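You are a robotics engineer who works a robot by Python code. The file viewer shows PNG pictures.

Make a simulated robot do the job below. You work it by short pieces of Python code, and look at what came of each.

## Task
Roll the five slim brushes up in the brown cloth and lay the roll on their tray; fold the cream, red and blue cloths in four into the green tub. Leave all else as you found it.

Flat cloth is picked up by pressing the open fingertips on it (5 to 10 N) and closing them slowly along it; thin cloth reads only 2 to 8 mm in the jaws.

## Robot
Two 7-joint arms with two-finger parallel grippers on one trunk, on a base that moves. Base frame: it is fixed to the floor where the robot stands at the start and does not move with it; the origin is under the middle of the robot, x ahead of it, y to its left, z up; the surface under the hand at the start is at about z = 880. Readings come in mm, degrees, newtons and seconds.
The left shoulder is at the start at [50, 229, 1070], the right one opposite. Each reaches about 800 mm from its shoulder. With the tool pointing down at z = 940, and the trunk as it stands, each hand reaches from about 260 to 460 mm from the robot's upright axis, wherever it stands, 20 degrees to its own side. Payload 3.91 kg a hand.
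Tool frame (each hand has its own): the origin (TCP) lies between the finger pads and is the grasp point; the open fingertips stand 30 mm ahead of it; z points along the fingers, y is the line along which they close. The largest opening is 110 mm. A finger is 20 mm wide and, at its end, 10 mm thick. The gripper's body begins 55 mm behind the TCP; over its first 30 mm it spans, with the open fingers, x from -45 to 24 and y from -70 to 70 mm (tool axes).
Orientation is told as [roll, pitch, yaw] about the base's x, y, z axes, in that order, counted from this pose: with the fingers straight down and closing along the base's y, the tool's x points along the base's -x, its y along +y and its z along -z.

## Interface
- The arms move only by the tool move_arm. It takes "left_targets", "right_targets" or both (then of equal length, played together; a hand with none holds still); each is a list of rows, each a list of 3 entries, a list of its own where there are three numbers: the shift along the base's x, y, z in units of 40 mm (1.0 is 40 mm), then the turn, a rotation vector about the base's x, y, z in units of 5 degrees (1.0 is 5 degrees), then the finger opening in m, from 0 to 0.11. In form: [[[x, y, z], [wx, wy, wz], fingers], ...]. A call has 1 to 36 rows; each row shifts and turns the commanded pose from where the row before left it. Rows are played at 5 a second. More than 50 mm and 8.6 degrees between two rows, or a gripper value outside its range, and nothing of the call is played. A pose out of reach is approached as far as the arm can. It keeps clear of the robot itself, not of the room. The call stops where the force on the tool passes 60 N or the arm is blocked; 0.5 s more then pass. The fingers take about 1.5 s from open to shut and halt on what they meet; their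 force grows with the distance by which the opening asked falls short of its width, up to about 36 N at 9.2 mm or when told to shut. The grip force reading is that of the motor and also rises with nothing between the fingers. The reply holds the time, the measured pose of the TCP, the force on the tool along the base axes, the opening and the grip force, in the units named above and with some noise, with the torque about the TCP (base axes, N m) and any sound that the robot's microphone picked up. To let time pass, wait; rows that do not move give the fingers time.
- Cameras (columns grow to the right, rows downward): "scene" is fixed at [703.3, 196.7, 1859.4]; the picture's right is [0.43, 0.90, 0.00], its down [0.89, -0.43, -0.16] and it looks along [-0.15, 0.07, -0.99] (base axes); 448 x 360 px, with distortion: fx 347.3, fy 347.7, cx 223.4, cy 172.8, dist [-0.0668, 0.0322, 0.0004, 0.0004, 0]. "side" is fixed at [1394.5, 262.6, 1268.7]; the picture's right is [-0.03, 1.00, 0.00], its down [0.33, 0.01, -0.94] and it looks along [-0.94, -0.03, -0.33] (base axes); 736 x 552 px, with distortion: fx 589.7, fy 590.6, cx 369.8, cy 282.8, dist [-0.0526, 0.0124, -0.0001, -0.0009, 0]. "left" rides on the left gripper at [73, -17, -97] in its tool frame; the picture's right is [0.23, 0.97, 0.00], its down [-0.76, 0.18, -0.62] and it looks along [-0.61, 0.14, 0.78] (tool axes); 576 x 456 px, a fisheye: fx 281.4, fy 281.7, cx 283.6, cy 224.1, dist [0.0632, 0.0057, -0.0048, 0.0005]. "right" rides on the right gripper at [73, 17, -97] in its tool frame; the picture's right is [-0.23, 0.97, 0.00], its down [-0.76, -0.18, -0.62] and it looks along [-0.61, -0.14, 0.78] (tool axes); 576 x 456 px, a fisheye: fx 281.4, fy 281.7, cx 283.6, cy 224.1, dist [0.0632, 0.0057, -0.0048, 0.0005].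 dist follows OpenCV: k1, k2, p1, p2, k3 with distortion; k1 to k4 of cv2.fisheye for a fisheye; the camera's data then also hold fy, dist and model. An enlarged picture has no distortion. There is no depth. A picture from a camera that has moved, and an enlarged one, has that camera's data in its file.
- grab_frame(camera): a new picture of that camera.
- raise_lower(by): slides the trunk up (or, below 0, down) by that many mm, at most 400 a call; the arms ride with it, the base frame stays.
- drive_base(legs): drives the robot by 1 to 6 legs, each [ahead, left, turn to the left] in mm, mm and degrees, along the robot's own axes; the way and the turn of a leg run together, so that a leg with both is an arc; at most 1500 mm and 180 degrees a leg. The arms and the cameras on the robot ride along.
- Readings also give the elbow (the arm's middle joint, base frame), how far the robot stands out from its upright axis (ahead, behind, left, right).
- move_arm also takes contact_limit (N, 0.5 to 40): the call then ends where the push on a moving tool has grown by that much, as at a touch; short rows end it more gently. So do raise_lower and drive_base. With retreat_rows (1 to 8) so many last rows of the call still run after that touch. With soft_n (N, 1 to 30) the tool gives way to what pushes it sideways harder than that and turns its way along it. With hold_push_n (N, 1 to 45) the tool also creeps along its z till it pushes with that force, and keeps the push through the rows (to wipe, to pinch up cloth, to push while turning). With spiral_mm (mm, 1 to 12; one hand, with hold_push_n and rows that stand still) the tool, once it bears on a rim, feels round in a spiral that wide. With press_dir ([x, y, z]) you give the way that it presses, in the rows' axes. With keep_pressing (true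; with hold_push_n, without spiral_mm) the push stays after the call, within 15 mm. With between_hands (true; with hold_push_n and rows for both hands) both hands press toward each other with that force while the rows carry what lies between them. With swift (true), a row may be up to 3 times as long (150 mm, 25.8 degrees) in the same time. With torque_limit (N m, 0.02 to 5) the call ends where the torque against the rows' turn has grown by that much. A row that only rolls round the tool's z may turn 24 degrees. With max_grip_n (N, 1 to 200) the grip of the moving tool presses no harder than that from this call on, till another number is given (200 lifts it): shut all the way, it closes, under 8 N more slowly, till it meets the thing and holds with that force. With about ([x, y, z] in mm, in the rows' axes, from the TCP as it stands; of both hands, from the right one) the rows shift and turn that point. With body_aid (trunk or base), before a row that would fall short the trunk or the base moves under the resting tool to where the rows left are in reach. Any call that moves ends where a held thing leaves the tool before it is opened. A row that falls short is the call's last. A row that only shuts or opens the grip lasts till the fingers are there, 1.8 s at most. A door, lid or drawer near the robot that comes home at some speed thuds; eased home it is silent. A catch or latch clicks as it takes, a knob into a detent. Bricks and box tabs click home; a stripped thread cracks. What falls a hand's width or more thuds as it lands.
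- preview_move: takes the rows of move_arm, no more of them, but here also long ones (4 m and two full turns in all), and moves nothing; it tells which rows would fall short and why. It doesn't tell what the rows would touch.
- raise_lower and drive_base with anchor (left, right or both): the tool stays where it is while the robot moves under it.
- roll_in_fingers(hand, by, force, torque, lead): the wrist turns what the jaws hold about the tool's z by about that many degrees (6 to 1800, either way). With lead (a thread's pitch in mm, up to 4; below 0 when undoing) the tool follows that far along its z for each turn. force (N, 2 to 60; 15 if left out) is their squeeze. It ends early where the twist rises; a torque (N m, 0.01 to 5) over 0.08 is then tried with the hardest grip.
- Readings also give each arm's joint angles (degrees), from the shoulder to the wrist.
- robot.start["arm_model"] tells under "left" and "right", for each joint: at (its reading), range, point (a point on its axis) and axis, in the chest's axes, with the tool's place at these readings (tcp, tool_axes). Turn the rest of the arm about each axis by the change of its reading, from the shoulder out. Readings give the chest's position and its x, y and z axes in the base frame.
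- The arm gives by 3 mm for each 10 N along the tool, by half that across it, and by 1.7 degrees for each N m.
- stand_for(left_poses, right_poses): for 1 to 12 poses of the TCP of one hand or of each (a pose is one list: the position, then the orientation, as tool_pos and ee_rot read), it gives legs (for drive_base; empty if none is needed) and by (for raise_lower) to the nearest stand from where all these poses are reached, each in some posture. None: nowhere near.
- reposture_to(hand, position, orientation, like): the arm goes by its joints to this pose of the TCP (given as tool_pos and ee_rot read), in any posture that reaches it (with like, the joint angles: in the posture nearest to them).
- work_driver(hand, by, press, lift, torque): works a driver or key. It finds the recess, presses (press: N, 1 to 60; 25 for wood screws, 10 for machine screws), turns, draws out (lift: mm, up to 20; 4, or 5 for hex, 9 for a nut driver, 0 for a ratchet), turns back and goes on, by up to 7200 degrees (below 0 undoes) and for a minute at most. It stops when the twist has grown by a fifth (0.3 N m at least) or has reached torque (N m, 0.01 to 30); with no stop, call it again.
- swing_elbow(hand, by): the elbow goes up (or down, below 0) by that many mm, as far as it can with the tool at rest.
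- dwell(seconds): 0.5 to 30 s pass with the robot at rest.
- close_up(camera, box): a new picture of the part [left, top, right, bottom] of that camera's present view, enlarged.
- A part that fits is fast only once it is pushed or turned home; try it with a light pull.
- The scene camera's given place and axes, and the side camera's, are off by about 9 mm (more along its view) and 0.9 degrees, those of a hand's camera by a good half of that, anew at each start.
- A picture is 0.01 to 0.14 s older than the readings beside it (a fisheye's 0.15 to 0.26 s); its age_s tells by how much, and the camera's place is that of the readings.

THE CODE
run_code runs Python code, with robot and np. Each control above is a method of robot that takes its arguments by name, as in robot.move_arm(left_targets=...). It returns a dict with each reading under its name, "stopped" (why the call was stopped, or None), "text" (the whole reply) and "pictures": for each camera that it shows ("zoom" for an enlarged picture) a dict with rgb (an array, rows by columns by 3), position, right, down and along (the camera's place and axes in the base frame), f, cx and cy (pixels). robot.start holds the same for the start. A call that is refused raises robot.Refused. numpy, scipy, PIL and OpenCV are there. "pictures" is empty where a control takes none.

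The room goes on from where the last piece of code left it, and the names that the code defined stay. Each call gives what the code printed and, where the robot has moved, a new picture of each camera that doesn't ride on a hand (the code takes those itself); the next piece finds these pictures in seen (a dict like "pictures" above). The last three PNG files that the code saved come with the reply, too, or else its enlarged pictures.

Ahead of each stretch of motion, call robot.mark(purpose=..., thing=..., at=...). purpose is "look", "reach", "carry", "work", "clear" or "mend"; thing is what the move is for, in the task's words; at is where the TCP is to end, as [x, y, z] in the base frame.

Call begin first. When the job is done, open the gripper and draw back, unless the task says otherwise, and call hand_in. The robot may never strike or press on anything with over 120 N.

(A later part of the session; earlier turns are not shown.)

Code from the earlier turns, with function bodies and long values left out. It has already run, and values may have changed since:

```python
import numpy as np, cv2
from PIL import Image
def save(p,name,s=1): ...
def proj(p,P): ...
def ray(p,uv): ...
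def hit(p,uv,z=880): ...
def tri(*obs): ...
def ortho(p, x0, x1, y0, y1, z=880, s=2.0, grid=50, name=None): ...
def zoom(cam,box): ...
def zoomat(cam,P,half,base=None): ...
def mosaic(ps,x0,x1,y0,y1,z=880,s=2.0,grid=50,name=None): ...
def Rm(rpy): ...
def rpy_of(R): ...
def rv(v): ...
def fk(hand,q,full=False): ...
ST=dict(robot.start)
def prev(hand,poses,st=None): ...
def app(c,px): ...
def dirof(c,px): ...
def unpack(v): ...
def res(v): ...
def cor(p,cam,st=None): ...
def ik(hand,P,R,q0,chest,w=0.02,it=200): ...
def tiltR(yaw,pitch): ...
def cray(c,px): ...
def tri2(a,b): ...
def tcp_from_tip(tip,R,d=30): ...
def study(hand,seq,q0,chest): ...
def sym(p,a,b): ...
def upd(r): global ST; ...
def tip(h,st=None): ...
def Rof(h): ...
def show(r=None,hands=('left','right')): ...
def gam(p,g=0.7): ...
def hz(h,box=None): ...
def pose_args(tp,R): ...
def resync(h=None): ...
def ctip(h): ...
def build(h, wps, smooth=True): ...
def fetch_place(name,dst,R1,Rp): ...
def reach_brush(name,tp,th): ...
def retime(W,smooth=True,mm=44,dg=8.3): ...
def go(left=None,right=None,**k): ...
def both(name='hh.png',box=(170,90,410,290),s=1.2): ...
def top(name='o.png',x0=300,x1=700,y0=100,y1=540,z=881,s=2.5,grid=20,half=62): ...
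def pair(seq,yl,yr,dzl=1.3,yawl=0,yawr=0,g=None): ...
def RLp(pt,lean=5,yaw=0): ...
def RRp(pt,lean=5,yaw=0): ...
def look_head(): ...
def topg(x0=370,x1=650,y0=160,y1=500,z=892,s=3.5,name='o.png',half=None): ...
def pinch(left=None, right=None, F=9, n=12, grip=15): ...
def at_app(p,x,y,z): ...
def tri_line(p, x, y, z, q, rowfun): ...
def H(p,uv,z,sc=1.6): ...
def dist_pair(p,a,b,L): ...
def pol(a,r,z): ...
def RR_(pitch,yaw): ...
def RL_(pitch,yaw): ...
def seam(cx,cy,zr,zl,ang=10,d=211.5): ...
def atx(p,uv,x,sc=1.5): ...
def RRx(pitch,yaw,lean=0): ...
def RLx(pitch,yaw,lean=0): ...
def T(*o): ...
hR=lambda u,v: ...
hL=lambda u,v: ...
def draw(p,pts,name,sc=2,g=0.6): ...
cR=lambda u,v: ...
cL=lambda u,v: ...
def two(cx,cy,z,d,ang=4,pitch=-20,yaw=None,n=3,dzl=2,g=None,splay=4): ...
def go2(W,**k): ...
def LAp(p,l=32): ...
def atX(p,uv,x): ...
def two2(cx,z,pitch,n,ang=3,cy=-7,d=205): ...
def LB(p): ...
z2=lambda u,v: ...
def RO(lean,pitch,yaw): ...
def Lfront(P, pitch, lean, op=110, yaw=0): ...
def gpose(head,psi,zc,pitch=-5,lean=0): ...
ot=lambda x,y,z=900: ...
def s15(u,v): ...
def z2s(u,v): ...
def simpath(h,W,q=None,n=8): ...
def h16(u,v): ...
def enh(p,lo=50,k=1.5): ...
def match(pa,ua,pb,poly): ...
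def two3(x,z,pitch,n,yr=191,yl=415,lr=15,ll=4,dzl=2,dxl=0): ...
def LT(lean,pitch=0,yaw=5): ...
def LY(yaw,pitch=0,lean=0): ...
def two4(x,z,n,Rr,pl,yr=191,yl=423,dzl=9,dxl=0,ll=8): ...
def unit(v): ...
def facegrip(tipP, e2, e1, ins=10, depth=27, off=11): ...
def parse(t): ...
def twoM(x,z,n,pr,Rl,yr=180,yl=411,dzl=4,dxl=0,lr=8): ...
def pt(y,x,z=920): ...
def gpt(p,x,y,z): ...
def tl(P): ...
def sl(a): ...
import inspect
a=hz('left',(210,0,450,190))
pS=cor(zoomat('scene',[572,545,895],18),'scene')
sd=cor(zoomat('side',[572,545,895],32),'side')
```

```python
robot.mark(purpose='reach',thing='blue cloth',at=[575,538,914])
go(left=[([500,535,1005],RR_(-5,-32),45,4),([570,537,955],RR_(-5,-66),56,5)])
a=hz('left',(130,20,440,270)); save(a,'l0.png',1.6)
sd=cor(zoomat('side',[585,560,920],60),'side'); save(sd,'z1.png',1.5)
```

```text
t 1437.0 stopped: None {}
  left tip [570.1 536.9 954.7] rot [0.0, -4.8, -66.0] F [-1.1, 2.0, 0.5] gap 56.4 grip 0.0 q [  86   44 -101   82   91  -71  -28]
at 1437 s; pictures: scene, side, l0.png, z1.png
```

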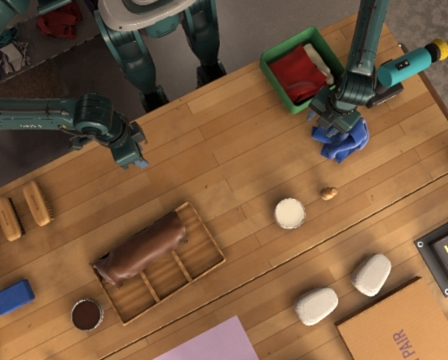

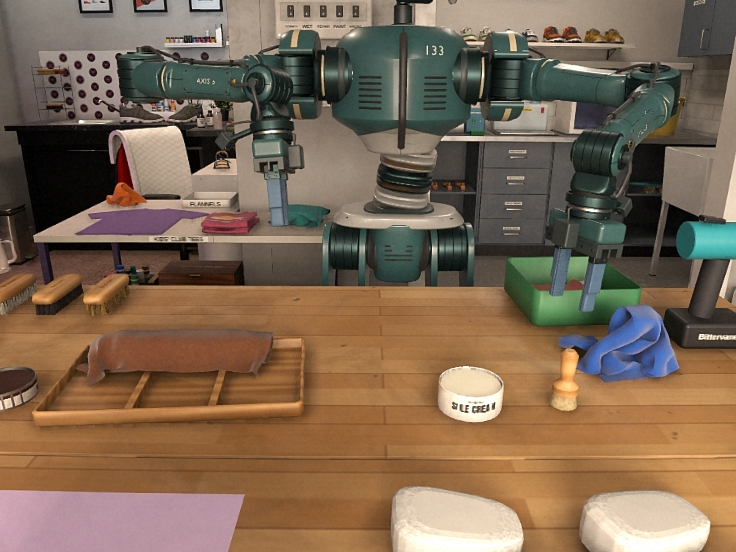

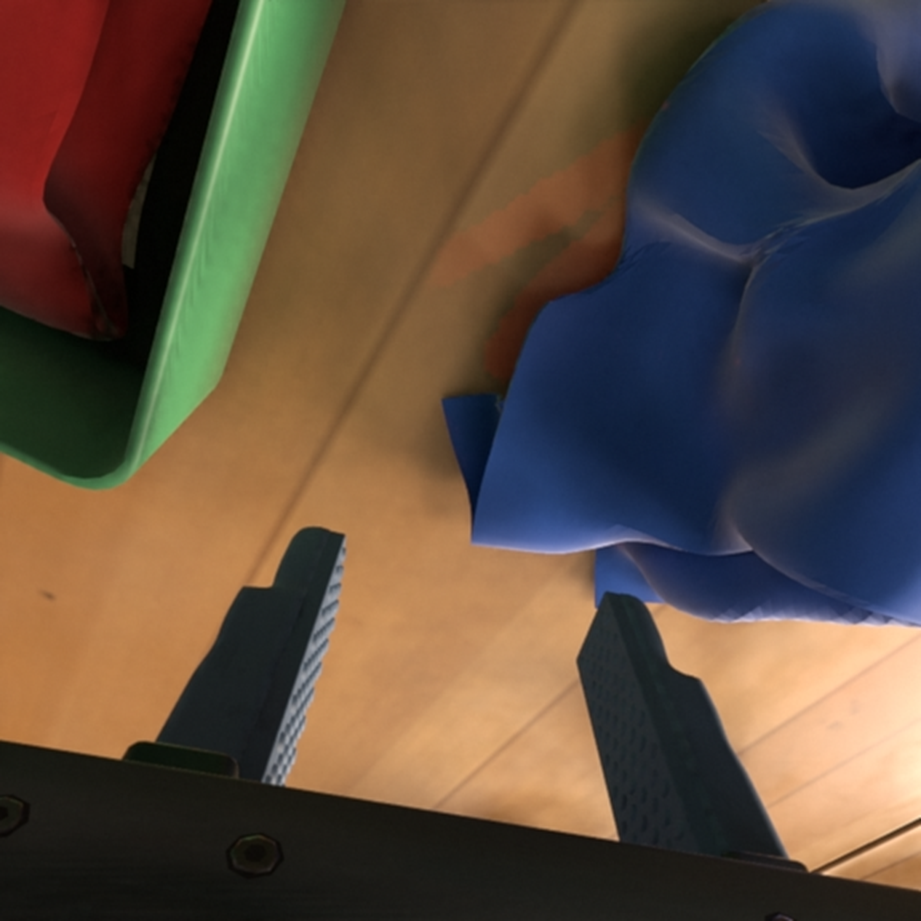

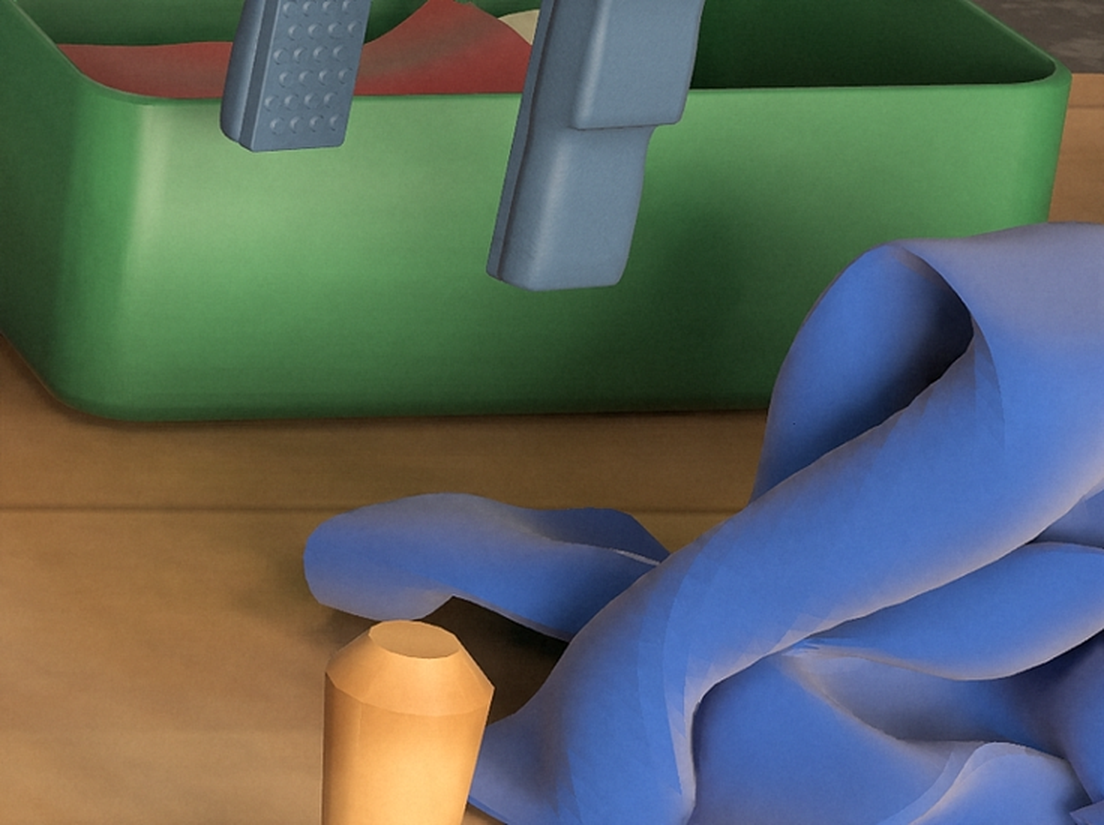

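```python
simpath('left',[([580,542,925],RR_(-3,-105)),([585,544,890],RR_(0,-128))])
robot.mark(purpose='reach',thing='blue cloth',at=[585,544,915])
go(left=[([581,542,925],RR_(-3,-112),48,6),([585,544,903],RR_(0,-128),46,3),([585,544,888],RR_(0,-128),46,2)])
a=hz('left',(170,90,410,290)); save(a,'l0.png',1.6)
sd=cor(zoomat('side',[585,550,900],45),'side'); save(sd,'z1.png',1.5)
```

```text
[580 542 925] [ 72.  40. -84.  73.  81. -80. -72.] 0.0 0.0 elbow [ 326.  700. 1196.]
[585 544 890] [ 69.  37. -84.  69.  76. -78. -95.] 0.0 0.0 elbow [ 329.  687. 1178.]
t 1439.8 stopped: None {}
  left tip [584.5 544.7 887.6] rot [-0.3, -0.1, -128.0] F [-0.9, 1.9, 0.6] gap 46.4 grip 0.1 q [  79   36 -102   69   88  -70  -94]
at 1440 s; pictures: scene, side, l0.png, z1.png
```

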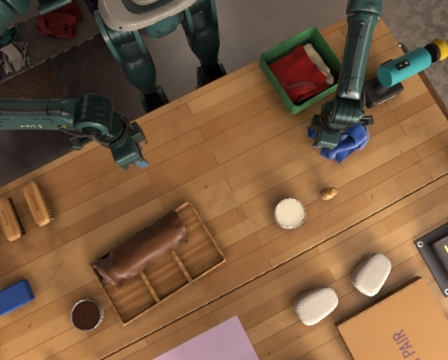

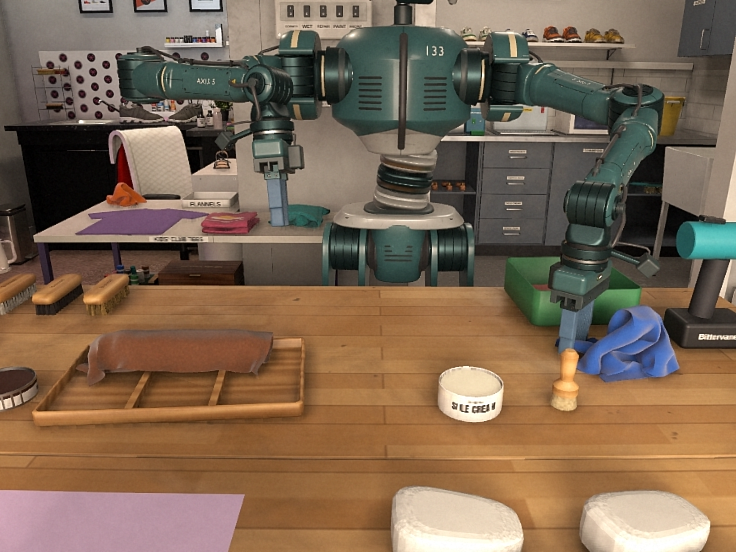

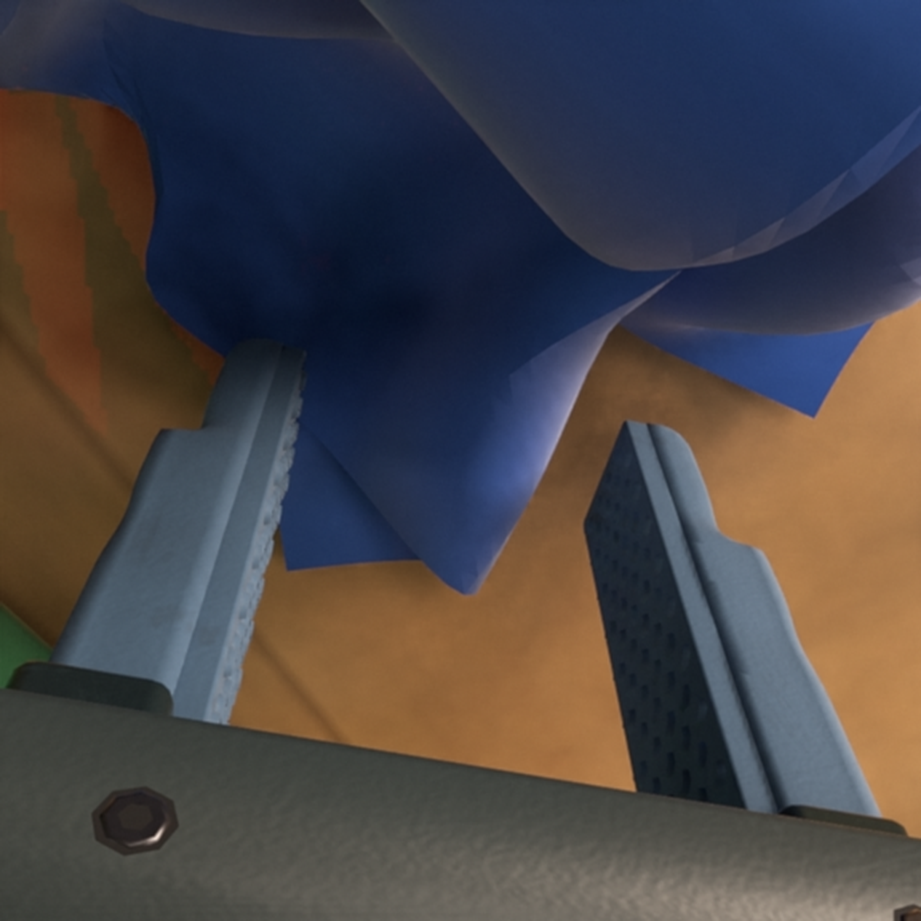

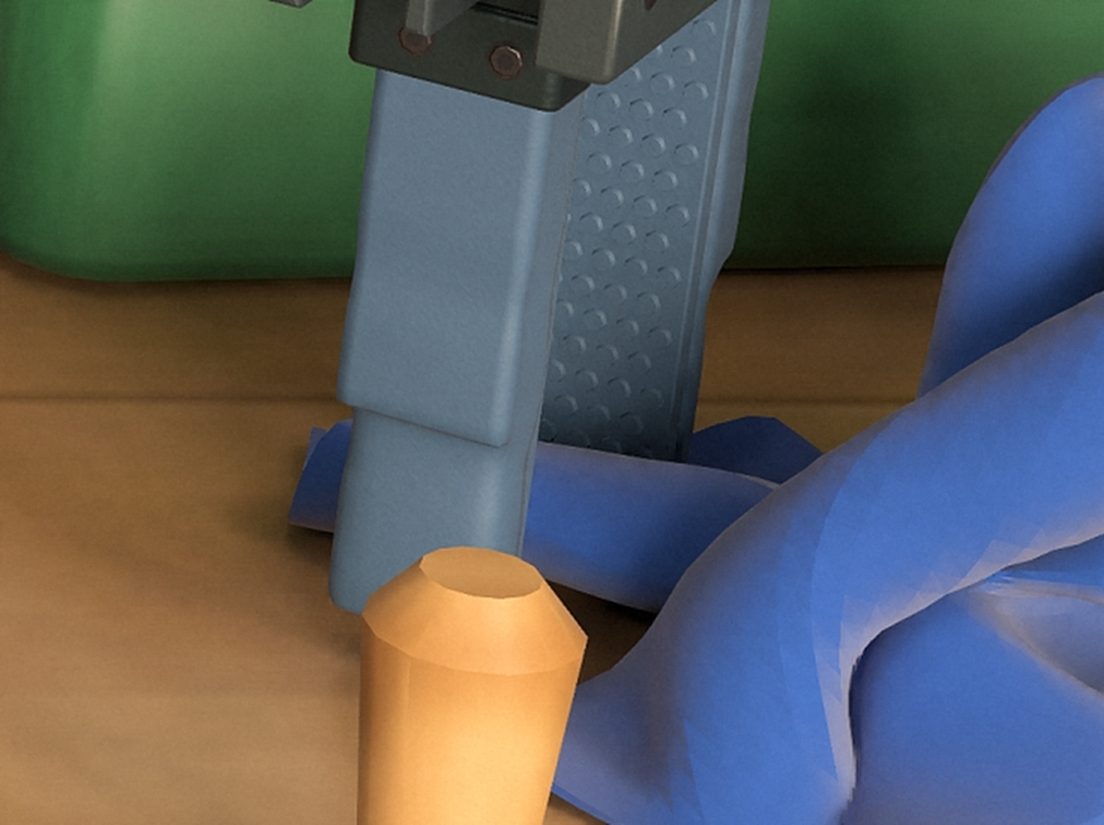

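```python
robot.mark(purpose='reach',thing='blue cloth',at=[585,544,914])
go(left=[([585,544,884.5],None,46,1),(None,None,0,6)],smooth=False,check=False)
RH=rv([0,0,158])@RLx(12,0,34)
RT=RH@rv([0,0,180])
print(np.round(RT,2), rpy_of(RT))
q=simpath('left',[([585,540,980],RR_(-3,-126)),([575,500,1130],rv([0,-12,0])@RR_(0,-120)),([556,420,1260],rv([15,-20,0])@RR_(0,-114)),([544,349,1330],RT)])
```

```text
t 1442.3 stopped: None {}
  left tip [584.6 544.  885.3] rot [0.2, 0.0, -128.0] F [-0.7, 1.6, 2.3] gap 2.7 grip 26.4 q [  78   37 -102   69   88  -69  -94]
[[ 0.2  0.9  0.4]
 [ 0.8 -0.4  0.5]
 [ 0.6  0.2 -0.8]] [  14.4   33.2 -104. ]
[585 540 980] [ 80.  40. -87.  74.  87. -85. -92.] 0.0 0.0 elbow [ 333.  700. 1228.]
[ 575  500 1130] [101.  43. -92.  93.  89. -87. -71.] 0.0 0.0 elbow [ 321.  715. 1315.]
[ 556  420 1260] [ 125.   23. -103.   89.   97.  -97.  -54.] 0.0 0.0 elbow [ 329.  622. 1433.]
[ 544  349 1330] [ 134.    2. -108.   71.  102. -105.  -51.] 0.0 0.0 elbow [ 313.  509. 1482.]
at 1442 s; pictures: scene, side
```

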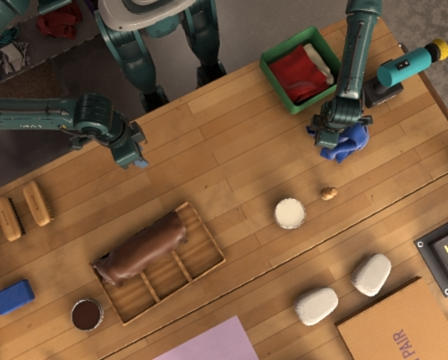

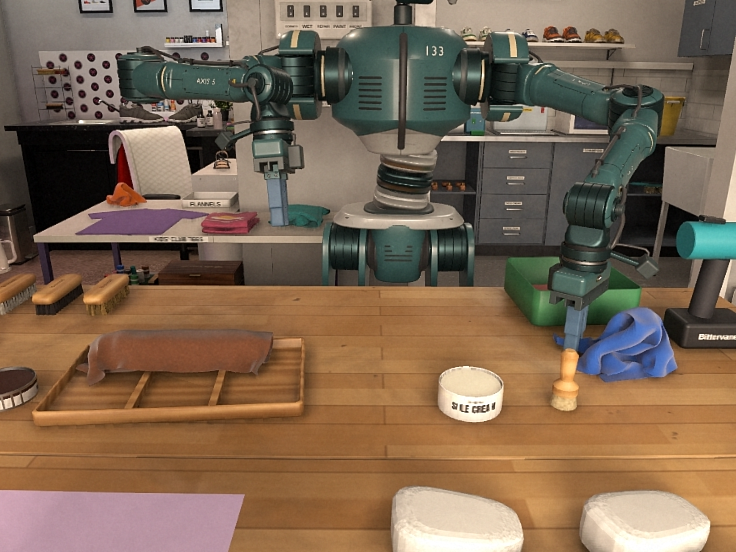

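```python
robot.mark(purpose='carry',thing='blue cloth',at=[532,334,1353])
go(left=[([588,546,980],RR_(-3,-126),0,4),([586,535,1130],rv([0,-12,0])@RR_(0,-120),0,5),([566,460,1262],rv([12,-20,0])@RR_(0,-114),0,5),([544,349,1330],RT,0,6)])
upd(robot.dwell(seconds=1.5)); print(ST['left_finger_gap'])
sd=cor(zoomat('side',[540,350,1170],170),'side'); save(sd,'z1.png',1.5)
a=hz('left'); save(a,'l0.png',1.6)
```

```text
t 1446.8 stopped: None {}
  left tip [ 543.7  349.  1329.9] rot [14.6, 32.7, -103.8] F [0.1, 1.3, -0.2] gap 2.6 grip 26.2 q [ 134    2 -108   72  103 -105  -50]
2.6
at 1449 s; pictures: scene, side, z1.png, l0.png
```

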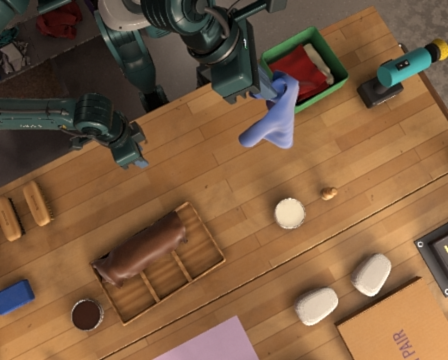

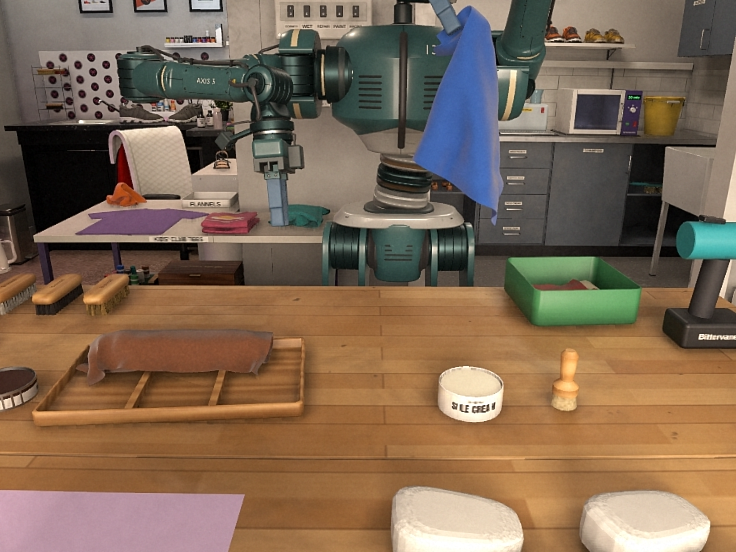

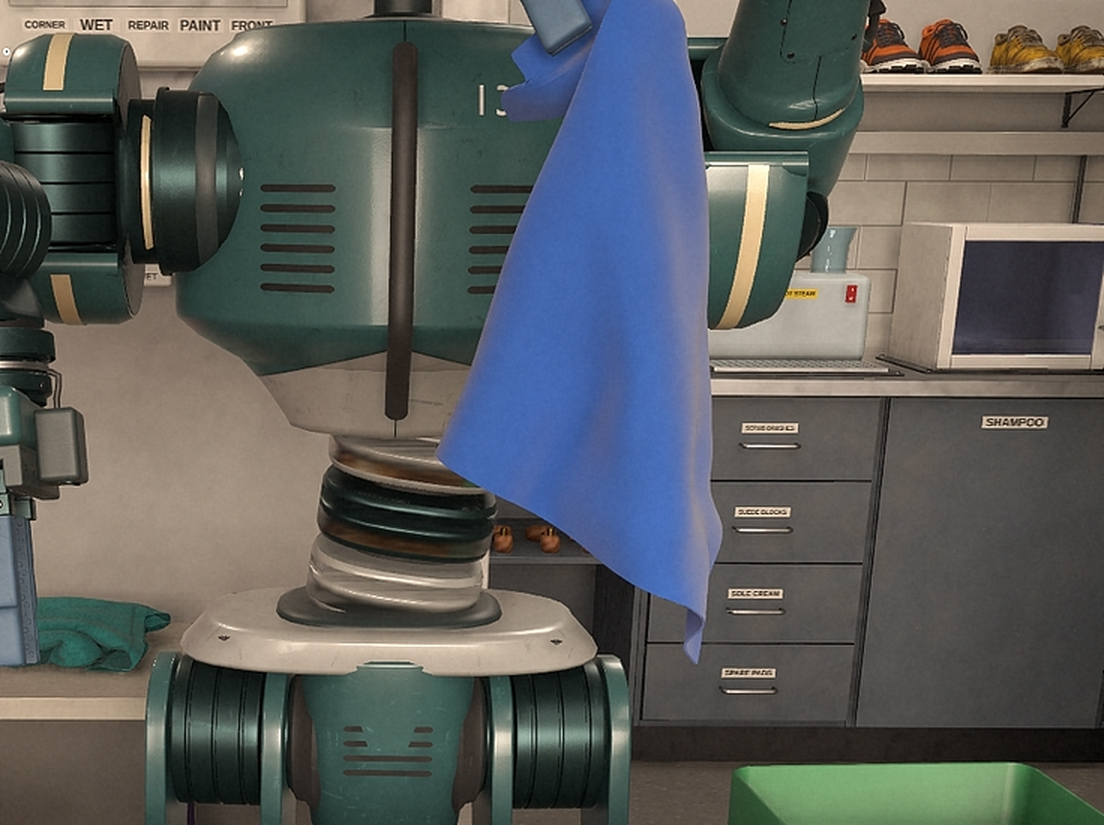

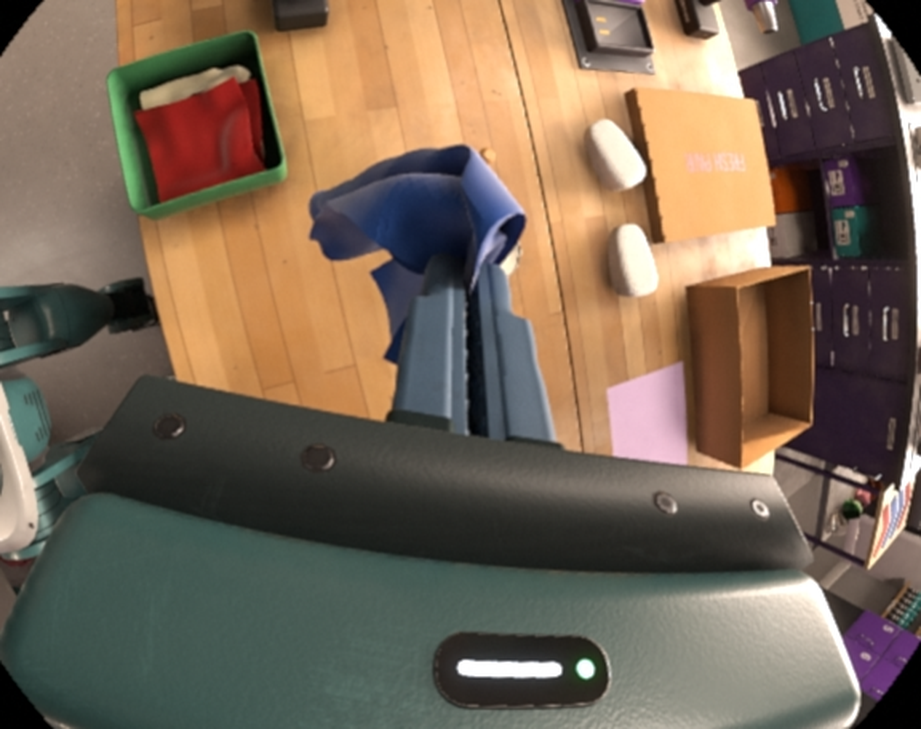

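```python
pS=cor(zoomat('scene',[560,350,1180],55),'scene'); save(pS,'o.png',2)
sd=cor(zoomat('side',[560,350,1130],90),'side'); save(sd,'z1.png',1.5)
a=hz('right'); save(a,'l0.png',1.6)
```

```text
at 1451 s; pictures: o.png, z1.png, l0.png
```

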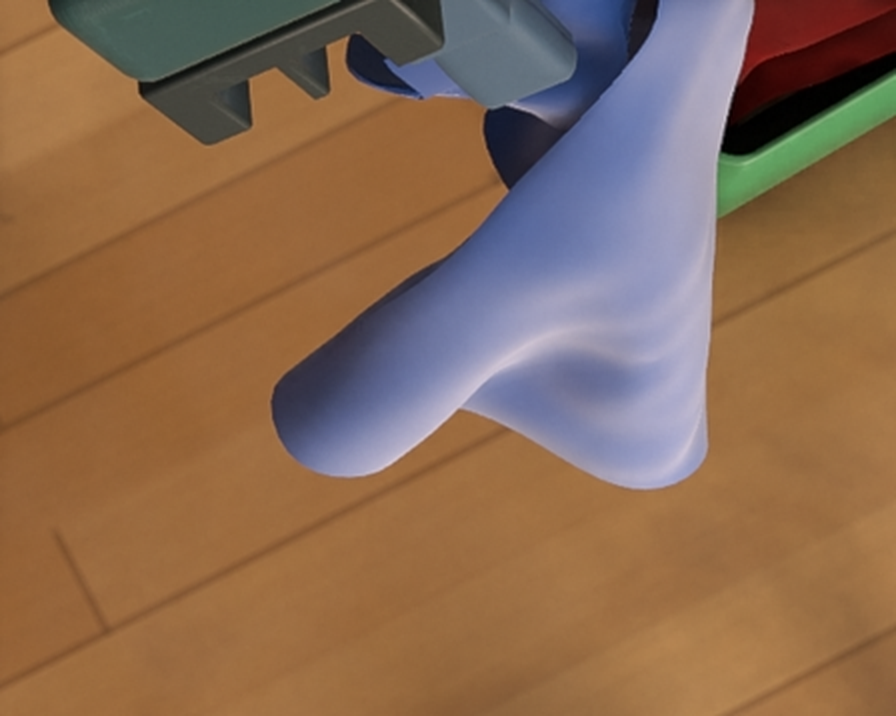

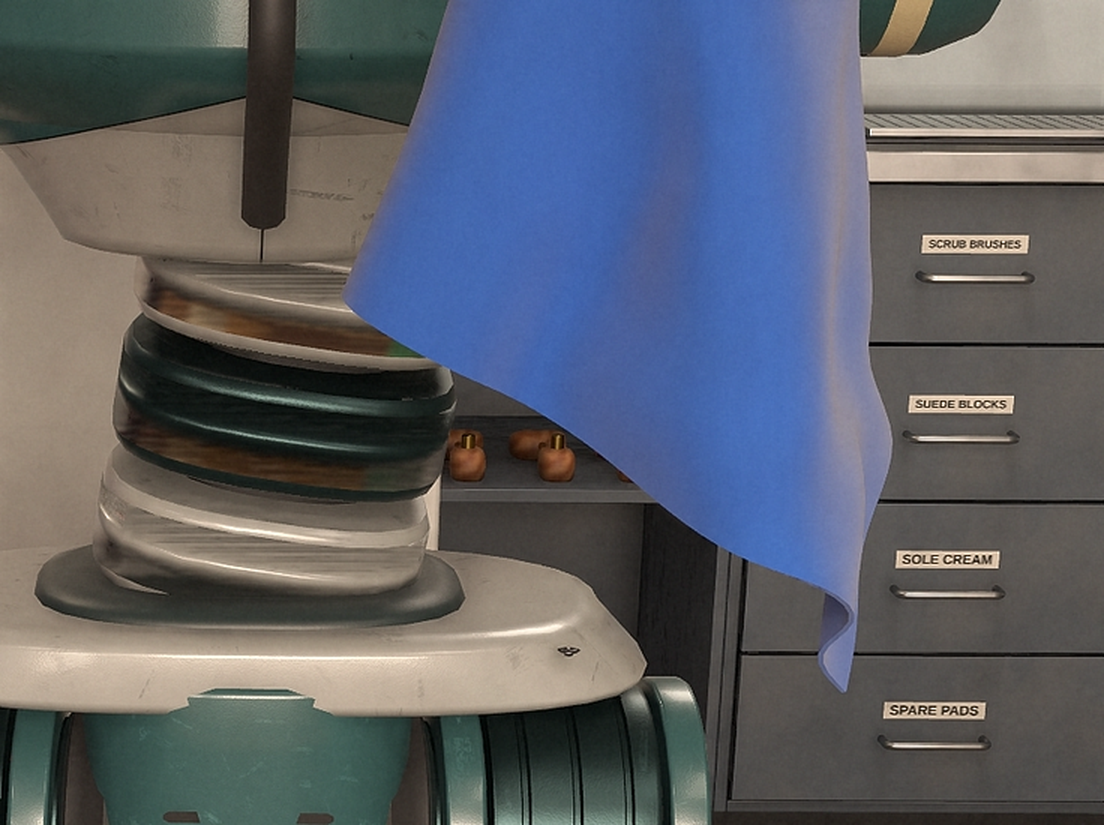

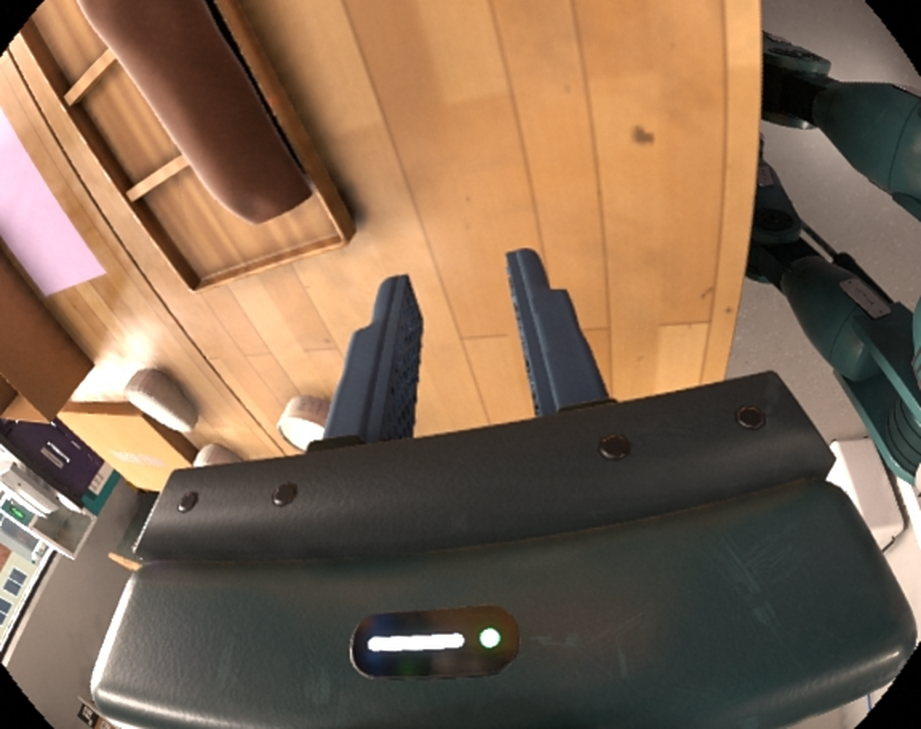

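```python
print(match(sd,s15(343,297),pS,[z2s(290,375),z2s(272,405),z2s(290,455),z2s(340,477)]))
W=[([490,160,1075],RRx(0,0,52)),([510,235,1105],RRx(0,0,92))]
simpath('right',W)
robot.mark(purpose='reach',thing='blue cloth',at=[510,205,1105])
go(right=[(W[0][0],W[0][1],34,6),(W[1][0],W[1][1],34,6)])
a=hz('right'); save(a,'l0.png',1.6)
```

```text
(array([ 562.1,  298.2, 1160.1]), 0.1, array([232., 364.]))
[ 490  160 1075] [ 54.  55. -53. 102. 113. -67. -56.] 0.0 0.0 elbow [ 247. -186. 1169.]
[ 510  235 1105] [ 25.  20. -14.  90. 113. -76. -71.] 0.0 0.0 elbow [ 227.  -45. 1015.]
t 1453.7 stopped: None {}
  right tip [ 509.9  235.3 1105.2] rot [177.2, -87.5, -87.4] F [0.5, 0.1, 0.4] gap 34.2 grip 0.2 q [ 42  43 -52  90 150 -55 -91]
at 1454 s; pictures: scene, side, l0.png
```

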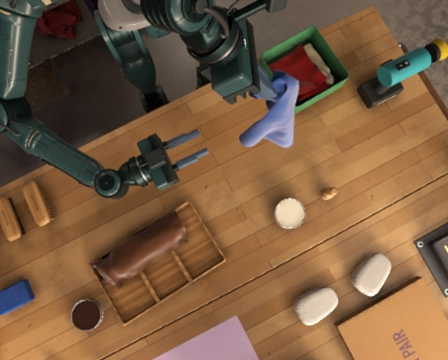

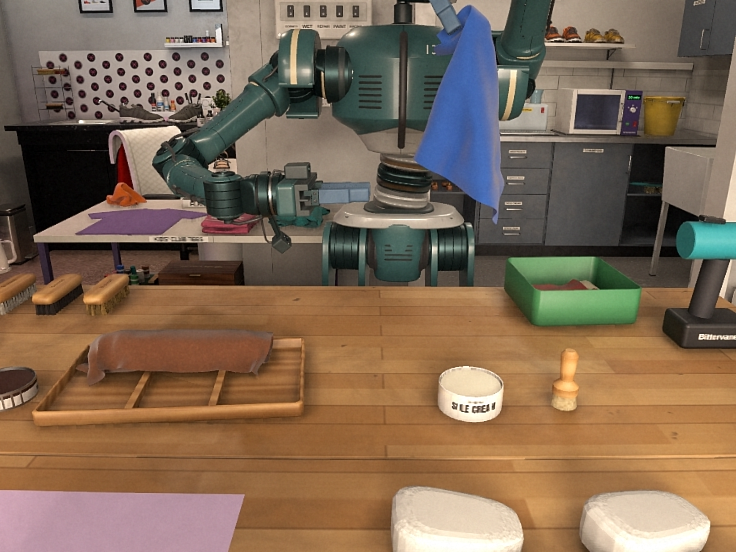

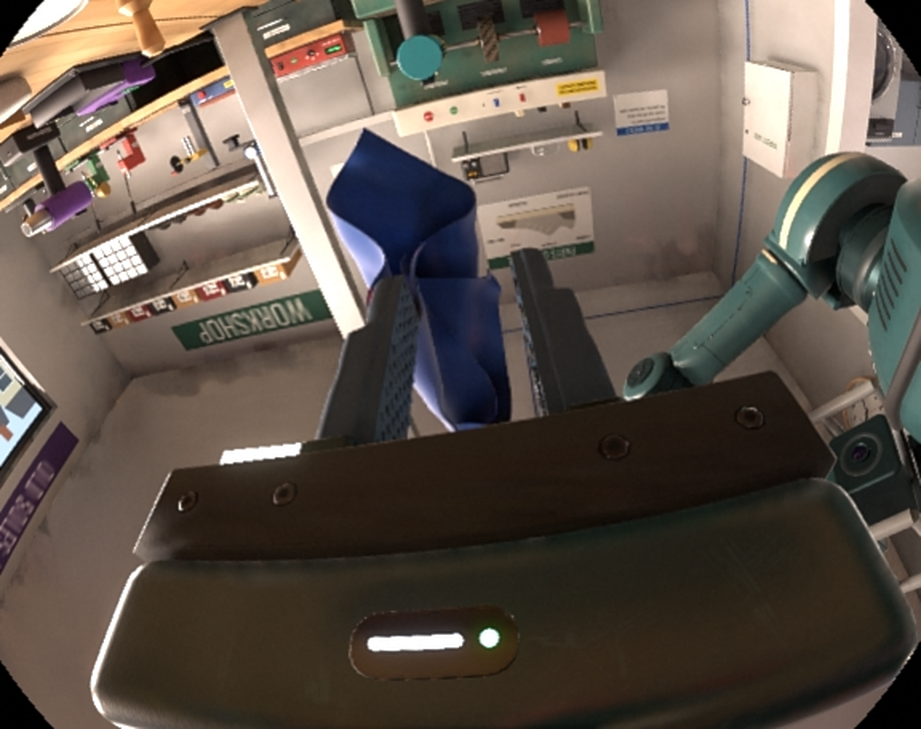

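```python
a=hz('right',(170,70,370,280)); Image.fromarray(gam(a,0.6)).resize((int(a['rgb'].shape[1]*1.6),int(a['rgb'].shape[0]*1.6)),Image.LANCZOS).save('l0.png')
b=hz('left',(170,70,350,250)); Image.fromarray(gam(b,0.7)).resize((int(b['rgb'].shape[1]*1.6),int(b['rgb'].shape[0]*1.6)),Image.LANCZOS).save('z1.png')
pS=cor(zoomat('scene',[535,360,1200],55),'scene'); save(pS,'o.png',2)
```

```text
at 1454 s; pictures: l0.png, z1.png, o.png
```

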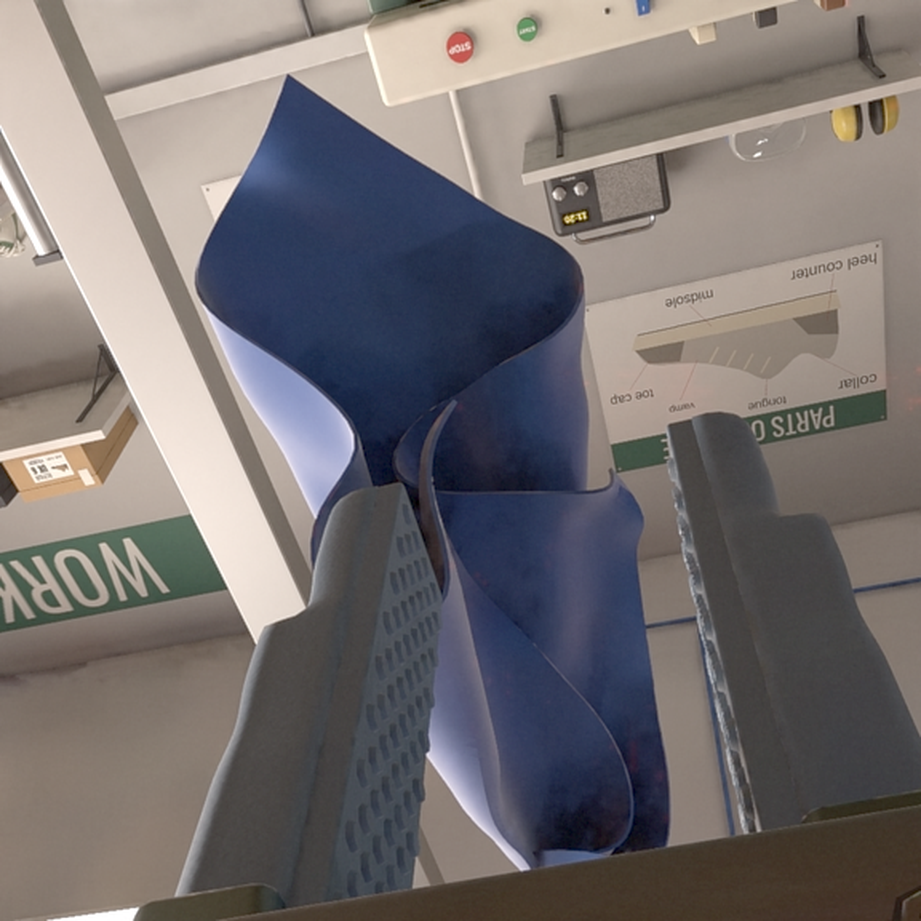

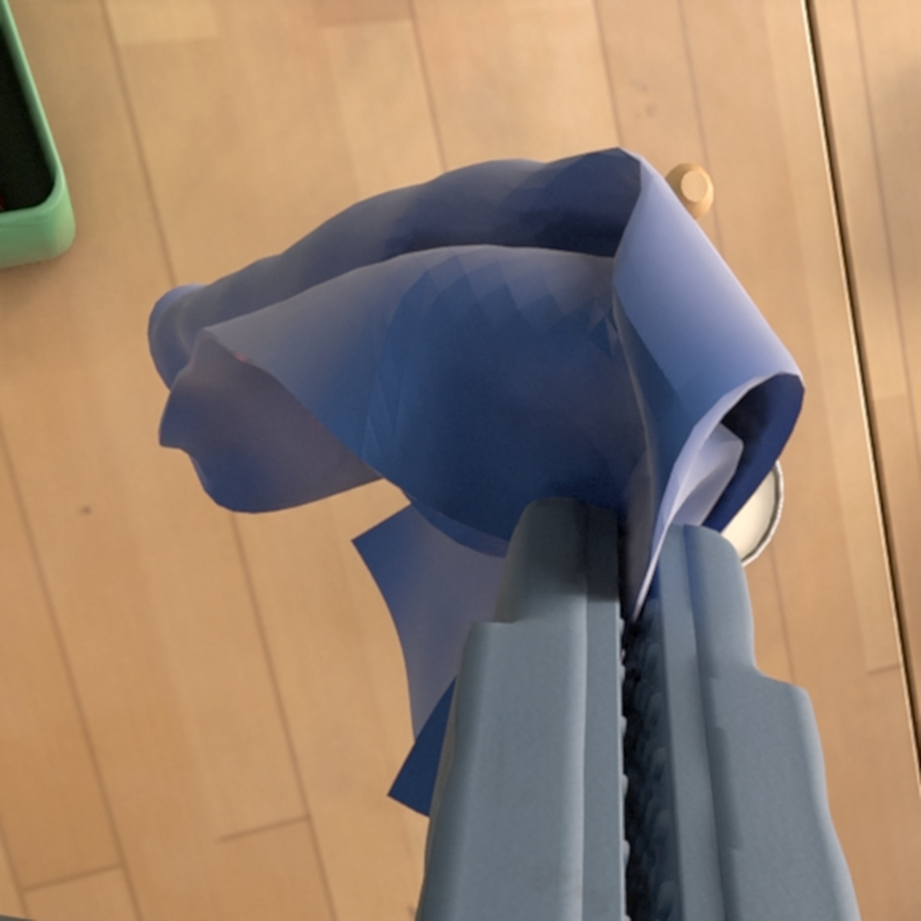

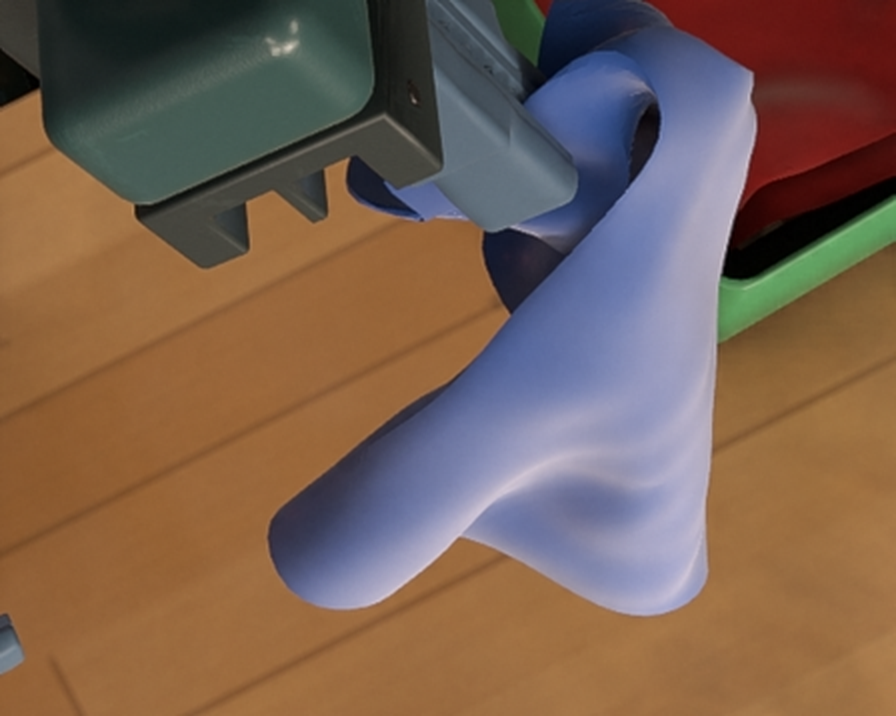

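```python
print('bottom',T((a,h16(288,75)),(sd,s15(843,692))))
for nm,ub in (('l1',(352,541)),('l2',(388,796)),('l3',(160,444))):
    for nm2,ua in (('r1',(612,470)),('r2',(455,402)),('r3',(435,492))):
        print(nm,nm2,T((a,h16(*ua)),(b,h16(*ub))))
print(a['position'],b['position'])
```

```text
bottom (array([ 565. ,  418. , 1073.1]), [3.7, 3.7])
l1 r1 (array([ 521.7,  366. , 1180. ]), [17.4, 17.4])
l1 r2 (array([ 541.9,  365.9, 1148. ]), [2.5, 2.5])
l1 r3 (array([ 546.1,  363.2, 1168. ]), [5.1, 5.1])
l2 r1 (array([ 521.5,  303.7, 1144.6]), [19.0, 19.0])
l2 r2 (array([ 536.5,  298.8, 1118.4]), [8.0, 8.0])
l2 r3 (array([ 539.9,  300.1, 1135. ]), [2.1, 2.1])
l3 r1 (array([ 504.4,  388.9, 1189.4]), [0.8, 0.8])
l3 r2 (array([ 523.8,  389.9, 1156.8]), [19.3, 19.3])
l3 r3 (array([ 529.3,  384.9, 1178.3]), [25.9, 25.9])
[ 497.4  107.9 1027.1] [ 493.1  353.1 1468.4]
at 1454 s; pictures: none, as the robot has not moved
```

```python
a=hz('right',(250,150,340,240)); Image.fromarray(gam(a,0.55)).resize((int(a['rgb'].shape[1]*1.6),int(a['rgb'].shape[0]*1.6)),Image.LANCZOS).save('l0.png')
b=hz('left',(190,110,270,190)); Image.fromarray(gam(b,0.6)).resize((int(b['rgb'].shape[1]*1.6),int(b['rgb'].shape[0]*1.6)),Image.LANCZOS).save('z1.png')
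for th in (30,60,90):
    for P in ([520,370,1270],[500,400,1240]):
        print(th,end=' '); simpath('left',[(P,rv([0,0,th])@RT)],n=16)
```

```text
30 [ 520  370 1270] [ 129.   -1. -115.   69.  112. -112.  -23.] 0.0 0.0 elbow [ 332.  492. 1461.]
30 [ 500  400 1240] [ 130.    6. -116.   82.  111. -108.  -17.] 0.0 0.0 elbow [ 331.  531. 1463.]
60 [ 520  370 1270] [ 124.   -9. -124.   46.  124. -115.   -9.] 24.5 7.4 elbow [ 343.  450. 1433.]
60 [ 500  400 1240] [ 125.    1. -121.   64.  123. -115.    1.] 6.1 1.8 elbow [ 346.  503. 1442.]
90 [ 520  370 1270] [ 112.  -18. -111.    9.  111. -115.    3.] 80.2 25.9 elbow [ 357.  402. 1373.]
90 [ 500  400 1240] [ 120.   -0. -123.   49.  133. -115.   22.] 29.9 9.0 elbow [ 361.  499. 1416.]
at 1454 s; pictures: l0.png, z1.png
```

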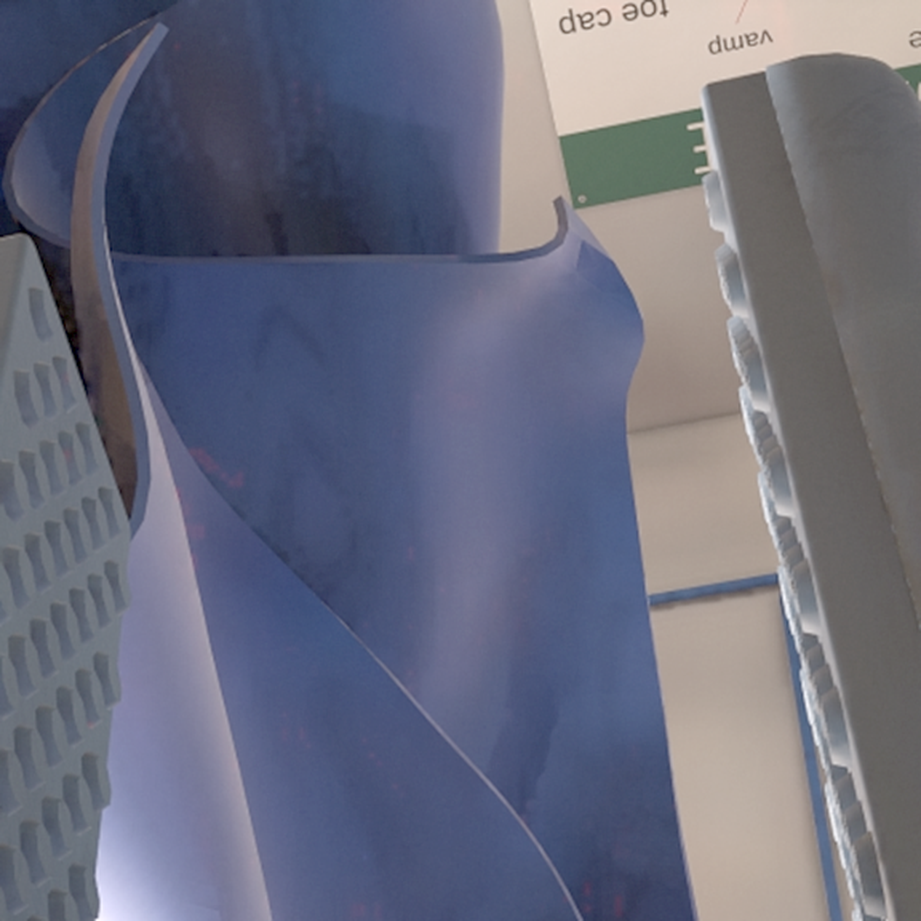

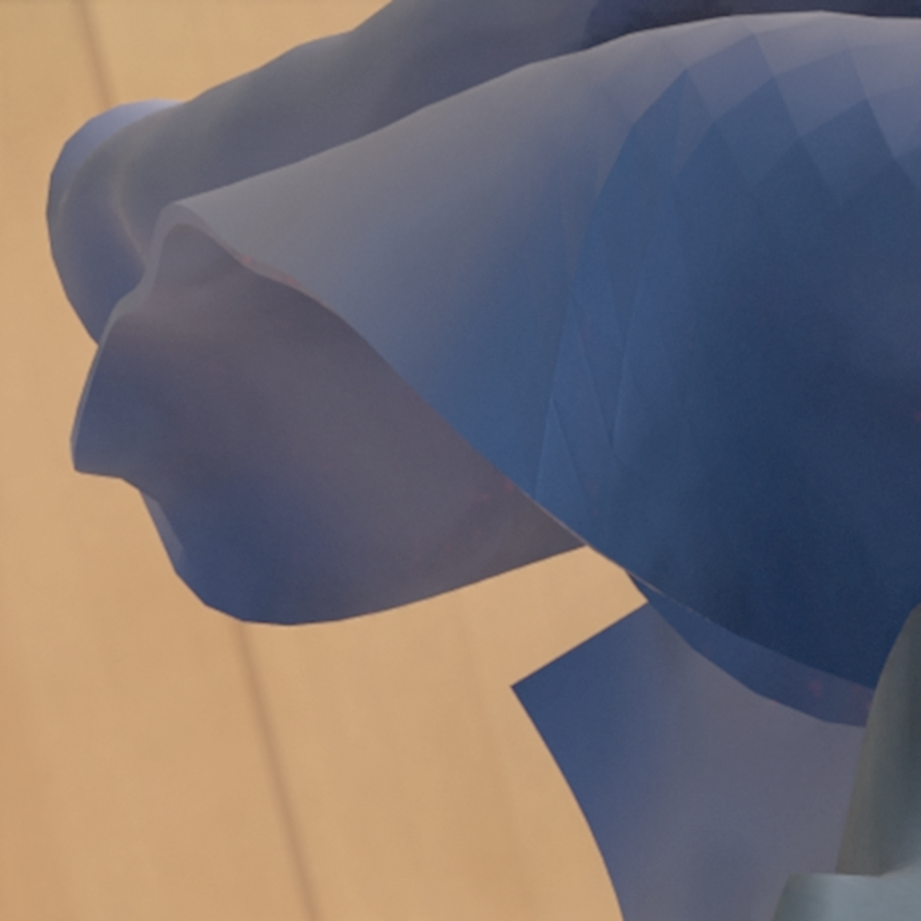

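```python
pl=[h16(*p) for p in [(115,257),(300,258),(460,258),(520,255),(555,240),(565,215),(562,198)]]
for u in [(580,545),(420,600),(280,625),(205,603),(175,570),(135,487),(75,470)]:
    print(u,match(b,h16(*u),a,pl))
pl2=[h16(*p) for p in [(566,200),(610,260),(643,320),(628,400),(645,580),(690,900)]]
for u in [(72,440),(110,320),(150,260),(180,203)]:
    print(u,match(b,h16(*u),a,pl2))
print('S1',T((b,h16(512,686)),(a,h16(163,25))))
```

```text
(580, 545) (array([ 548.3,  376.6, 1178.5]), 0.2, array([168., 257.]))
(420, 600) (array([ 532.2,  373.6, 1180.6]), 0.2, array([311., 258.]))
(280, 625) (array([ 518.2,  373.1, 1184.1]), 0.2, array([449., 258.]))
(205, 603) (array([ 512. ,  375.9, 1187. ]), 0.0, array([507., 256.]))
(175, 570) (array([ 510.1,  378.9, 1189. ]), 0.1, array([525., 253.]))
(135, 487) (array([ 508. ,  386.1, 1192.7]), 0.0, array([545., 244.]))
(75, 470) (array([ 504.3,  388.4, 1190.9]), 0.9, array([565., 215.]))
(72, 440) (array([ 503.6,  390.6, 1193.5]), 0.0, array([582., 221.]))
(110, 320) (array([ 505.5,  389.9, 1253.1]), 0.0, array([651., 626.]))
(150, 260) (array([ 507.1,  388.5, 1279.6]), 0.0, array([674., 786.]))
(180, 203) (array([ 508. ,  388.2, 1296.2]), 0.1, array([687., 877.]))
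S1 (array([ 541.8,  366.1, 1147.7]), [2.4, 2.4])
at 1454 s; pictures: none, as the robot has not moved
```

```python
rel=np.array([504.3,388.4,1190.9])-tip('left')
for th,tl,P in ((45,0,[540,370,1260]),(45,6,[560,360,1270]),(50,8,[560,370,1260]),(55,10,[560,370,1250])):
    R=rv([-tl*0.5,-tl*0.87,0])@rv([0,0,th])@RT
    print(th,tl,end=' '); simpath('left',[(P,R)],n=16)
    S=np.array(P)+rv([0,0,th])@rel
    for yw in (-55,-68):
        Rr=RRx(0,yw,76); print('   R',yw,end=' '); simpath('right',[(S+Rr[:,2]*24,Rr)],n=16)
```

```text
45 0 [ 540  370 1260] [ 123.   -7. -119.   51.  114. -115.  -19.] 7.6 2.3 elbow [ 347.  460. 1432.]
   R -55 [ 503.  383. 1115.] [ 25.   7. -52. 122.  -7. -61.  29.] 0.0 0.0 elbow [226.  36. 996.]
   R -68 [ 506.  378. 1115.] [ 25.   2. -58. 119. -25. -71.  40.] 0.0 0.0 elbow [228.  65. 996.]
45 6 [ 560  360 1270] [ 122.   -8. -115.   47.  108. -115.  -19.] 3.4 1.0 elbow [ 349.  457. 1427.]
   R -55 [ 523.  373. 1125.] [ 28.   9. -50. 120.  -2. -60.  29.] 0.0 0.0 elbow [ 242.   28. 1005.]
   R -68 [ 526.  368. 1125.] [ 29.   4. -55. 119. -20. -71.  40.] 0.0 0.0 elbow [ 245.   57. 1005.]
50 8 [ 560  370 1260] [ 121.   -5. -114.   50.  108. -115.  -13.] 1.1 0.3 elbow [ 354.  472. 1424.]
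   R -55 [ 524.  378. 1115.] [ 26.   8. -50. 119.  -4. -58.  28.] 0.0 0.0 elbow [ 236.   32. 1001.]
   R -68 [ 526.  374. 1115.] [ 27.   3. -56. 117. -22. -69.  41.] 0.0 0.0 elbow [ 239.   59. 1002.]
55 10 [ 560  370 1250] [ 120.   -4. -112.   50.  109. -115.   -7.] 0.0 0.0 elbow [ 358.  477. 1418.]
   R -55 [ 524.  373. 1105.] [ 24.   8. -48. 119.  -4. -56.  27.] 0.0 0.0 elbow [224.  31. 995.]
   R -68 [ 527.  369. 1105.] [ 25.   4. -55. 117. -22. -67.  40.] 0.0 0.0 elbow [228.  56. 996.]
at 1454 s; pictures: none, as the robot has not moved
```

```python
RT2=rv([-13,-12,0])@rv([0,0,68])@RT
print(np.round(-RT2[:,2],2), np.round(-(rv([0,0,-68])@RT2)[:,2],2))
simpath('left',[([548,365,1300],rv([-6.5,-6,0])@rv([0,0,34])@RT),([552,380,1265],RT2)],n=16)
simpath('right',[([478,270,1128],RRx(0,-35,80))],n=16)
```

```text
[ 0.1 -0.3  0.9] [-0.2 -0.2  0.9]
[ 548  365 1300] [ 129.   -1. -111.   60.  108. -111.  -23.] 0.0 0.0 elbow [ 333.  493. 1460.]
[ 552  380 1265] [ 121.    3. -108.   52.  115. -114.    5.] 0.0 0.0 elbow [ 356.  514. 1426.]
[ 478  270 1128] [ 13.  28. -24. 131.  52. -46. -11.] 0.0 0.0 elbow [ 166.  -79. 1006.]
at 1454 s; pictures: none, as the robot has not moved
```

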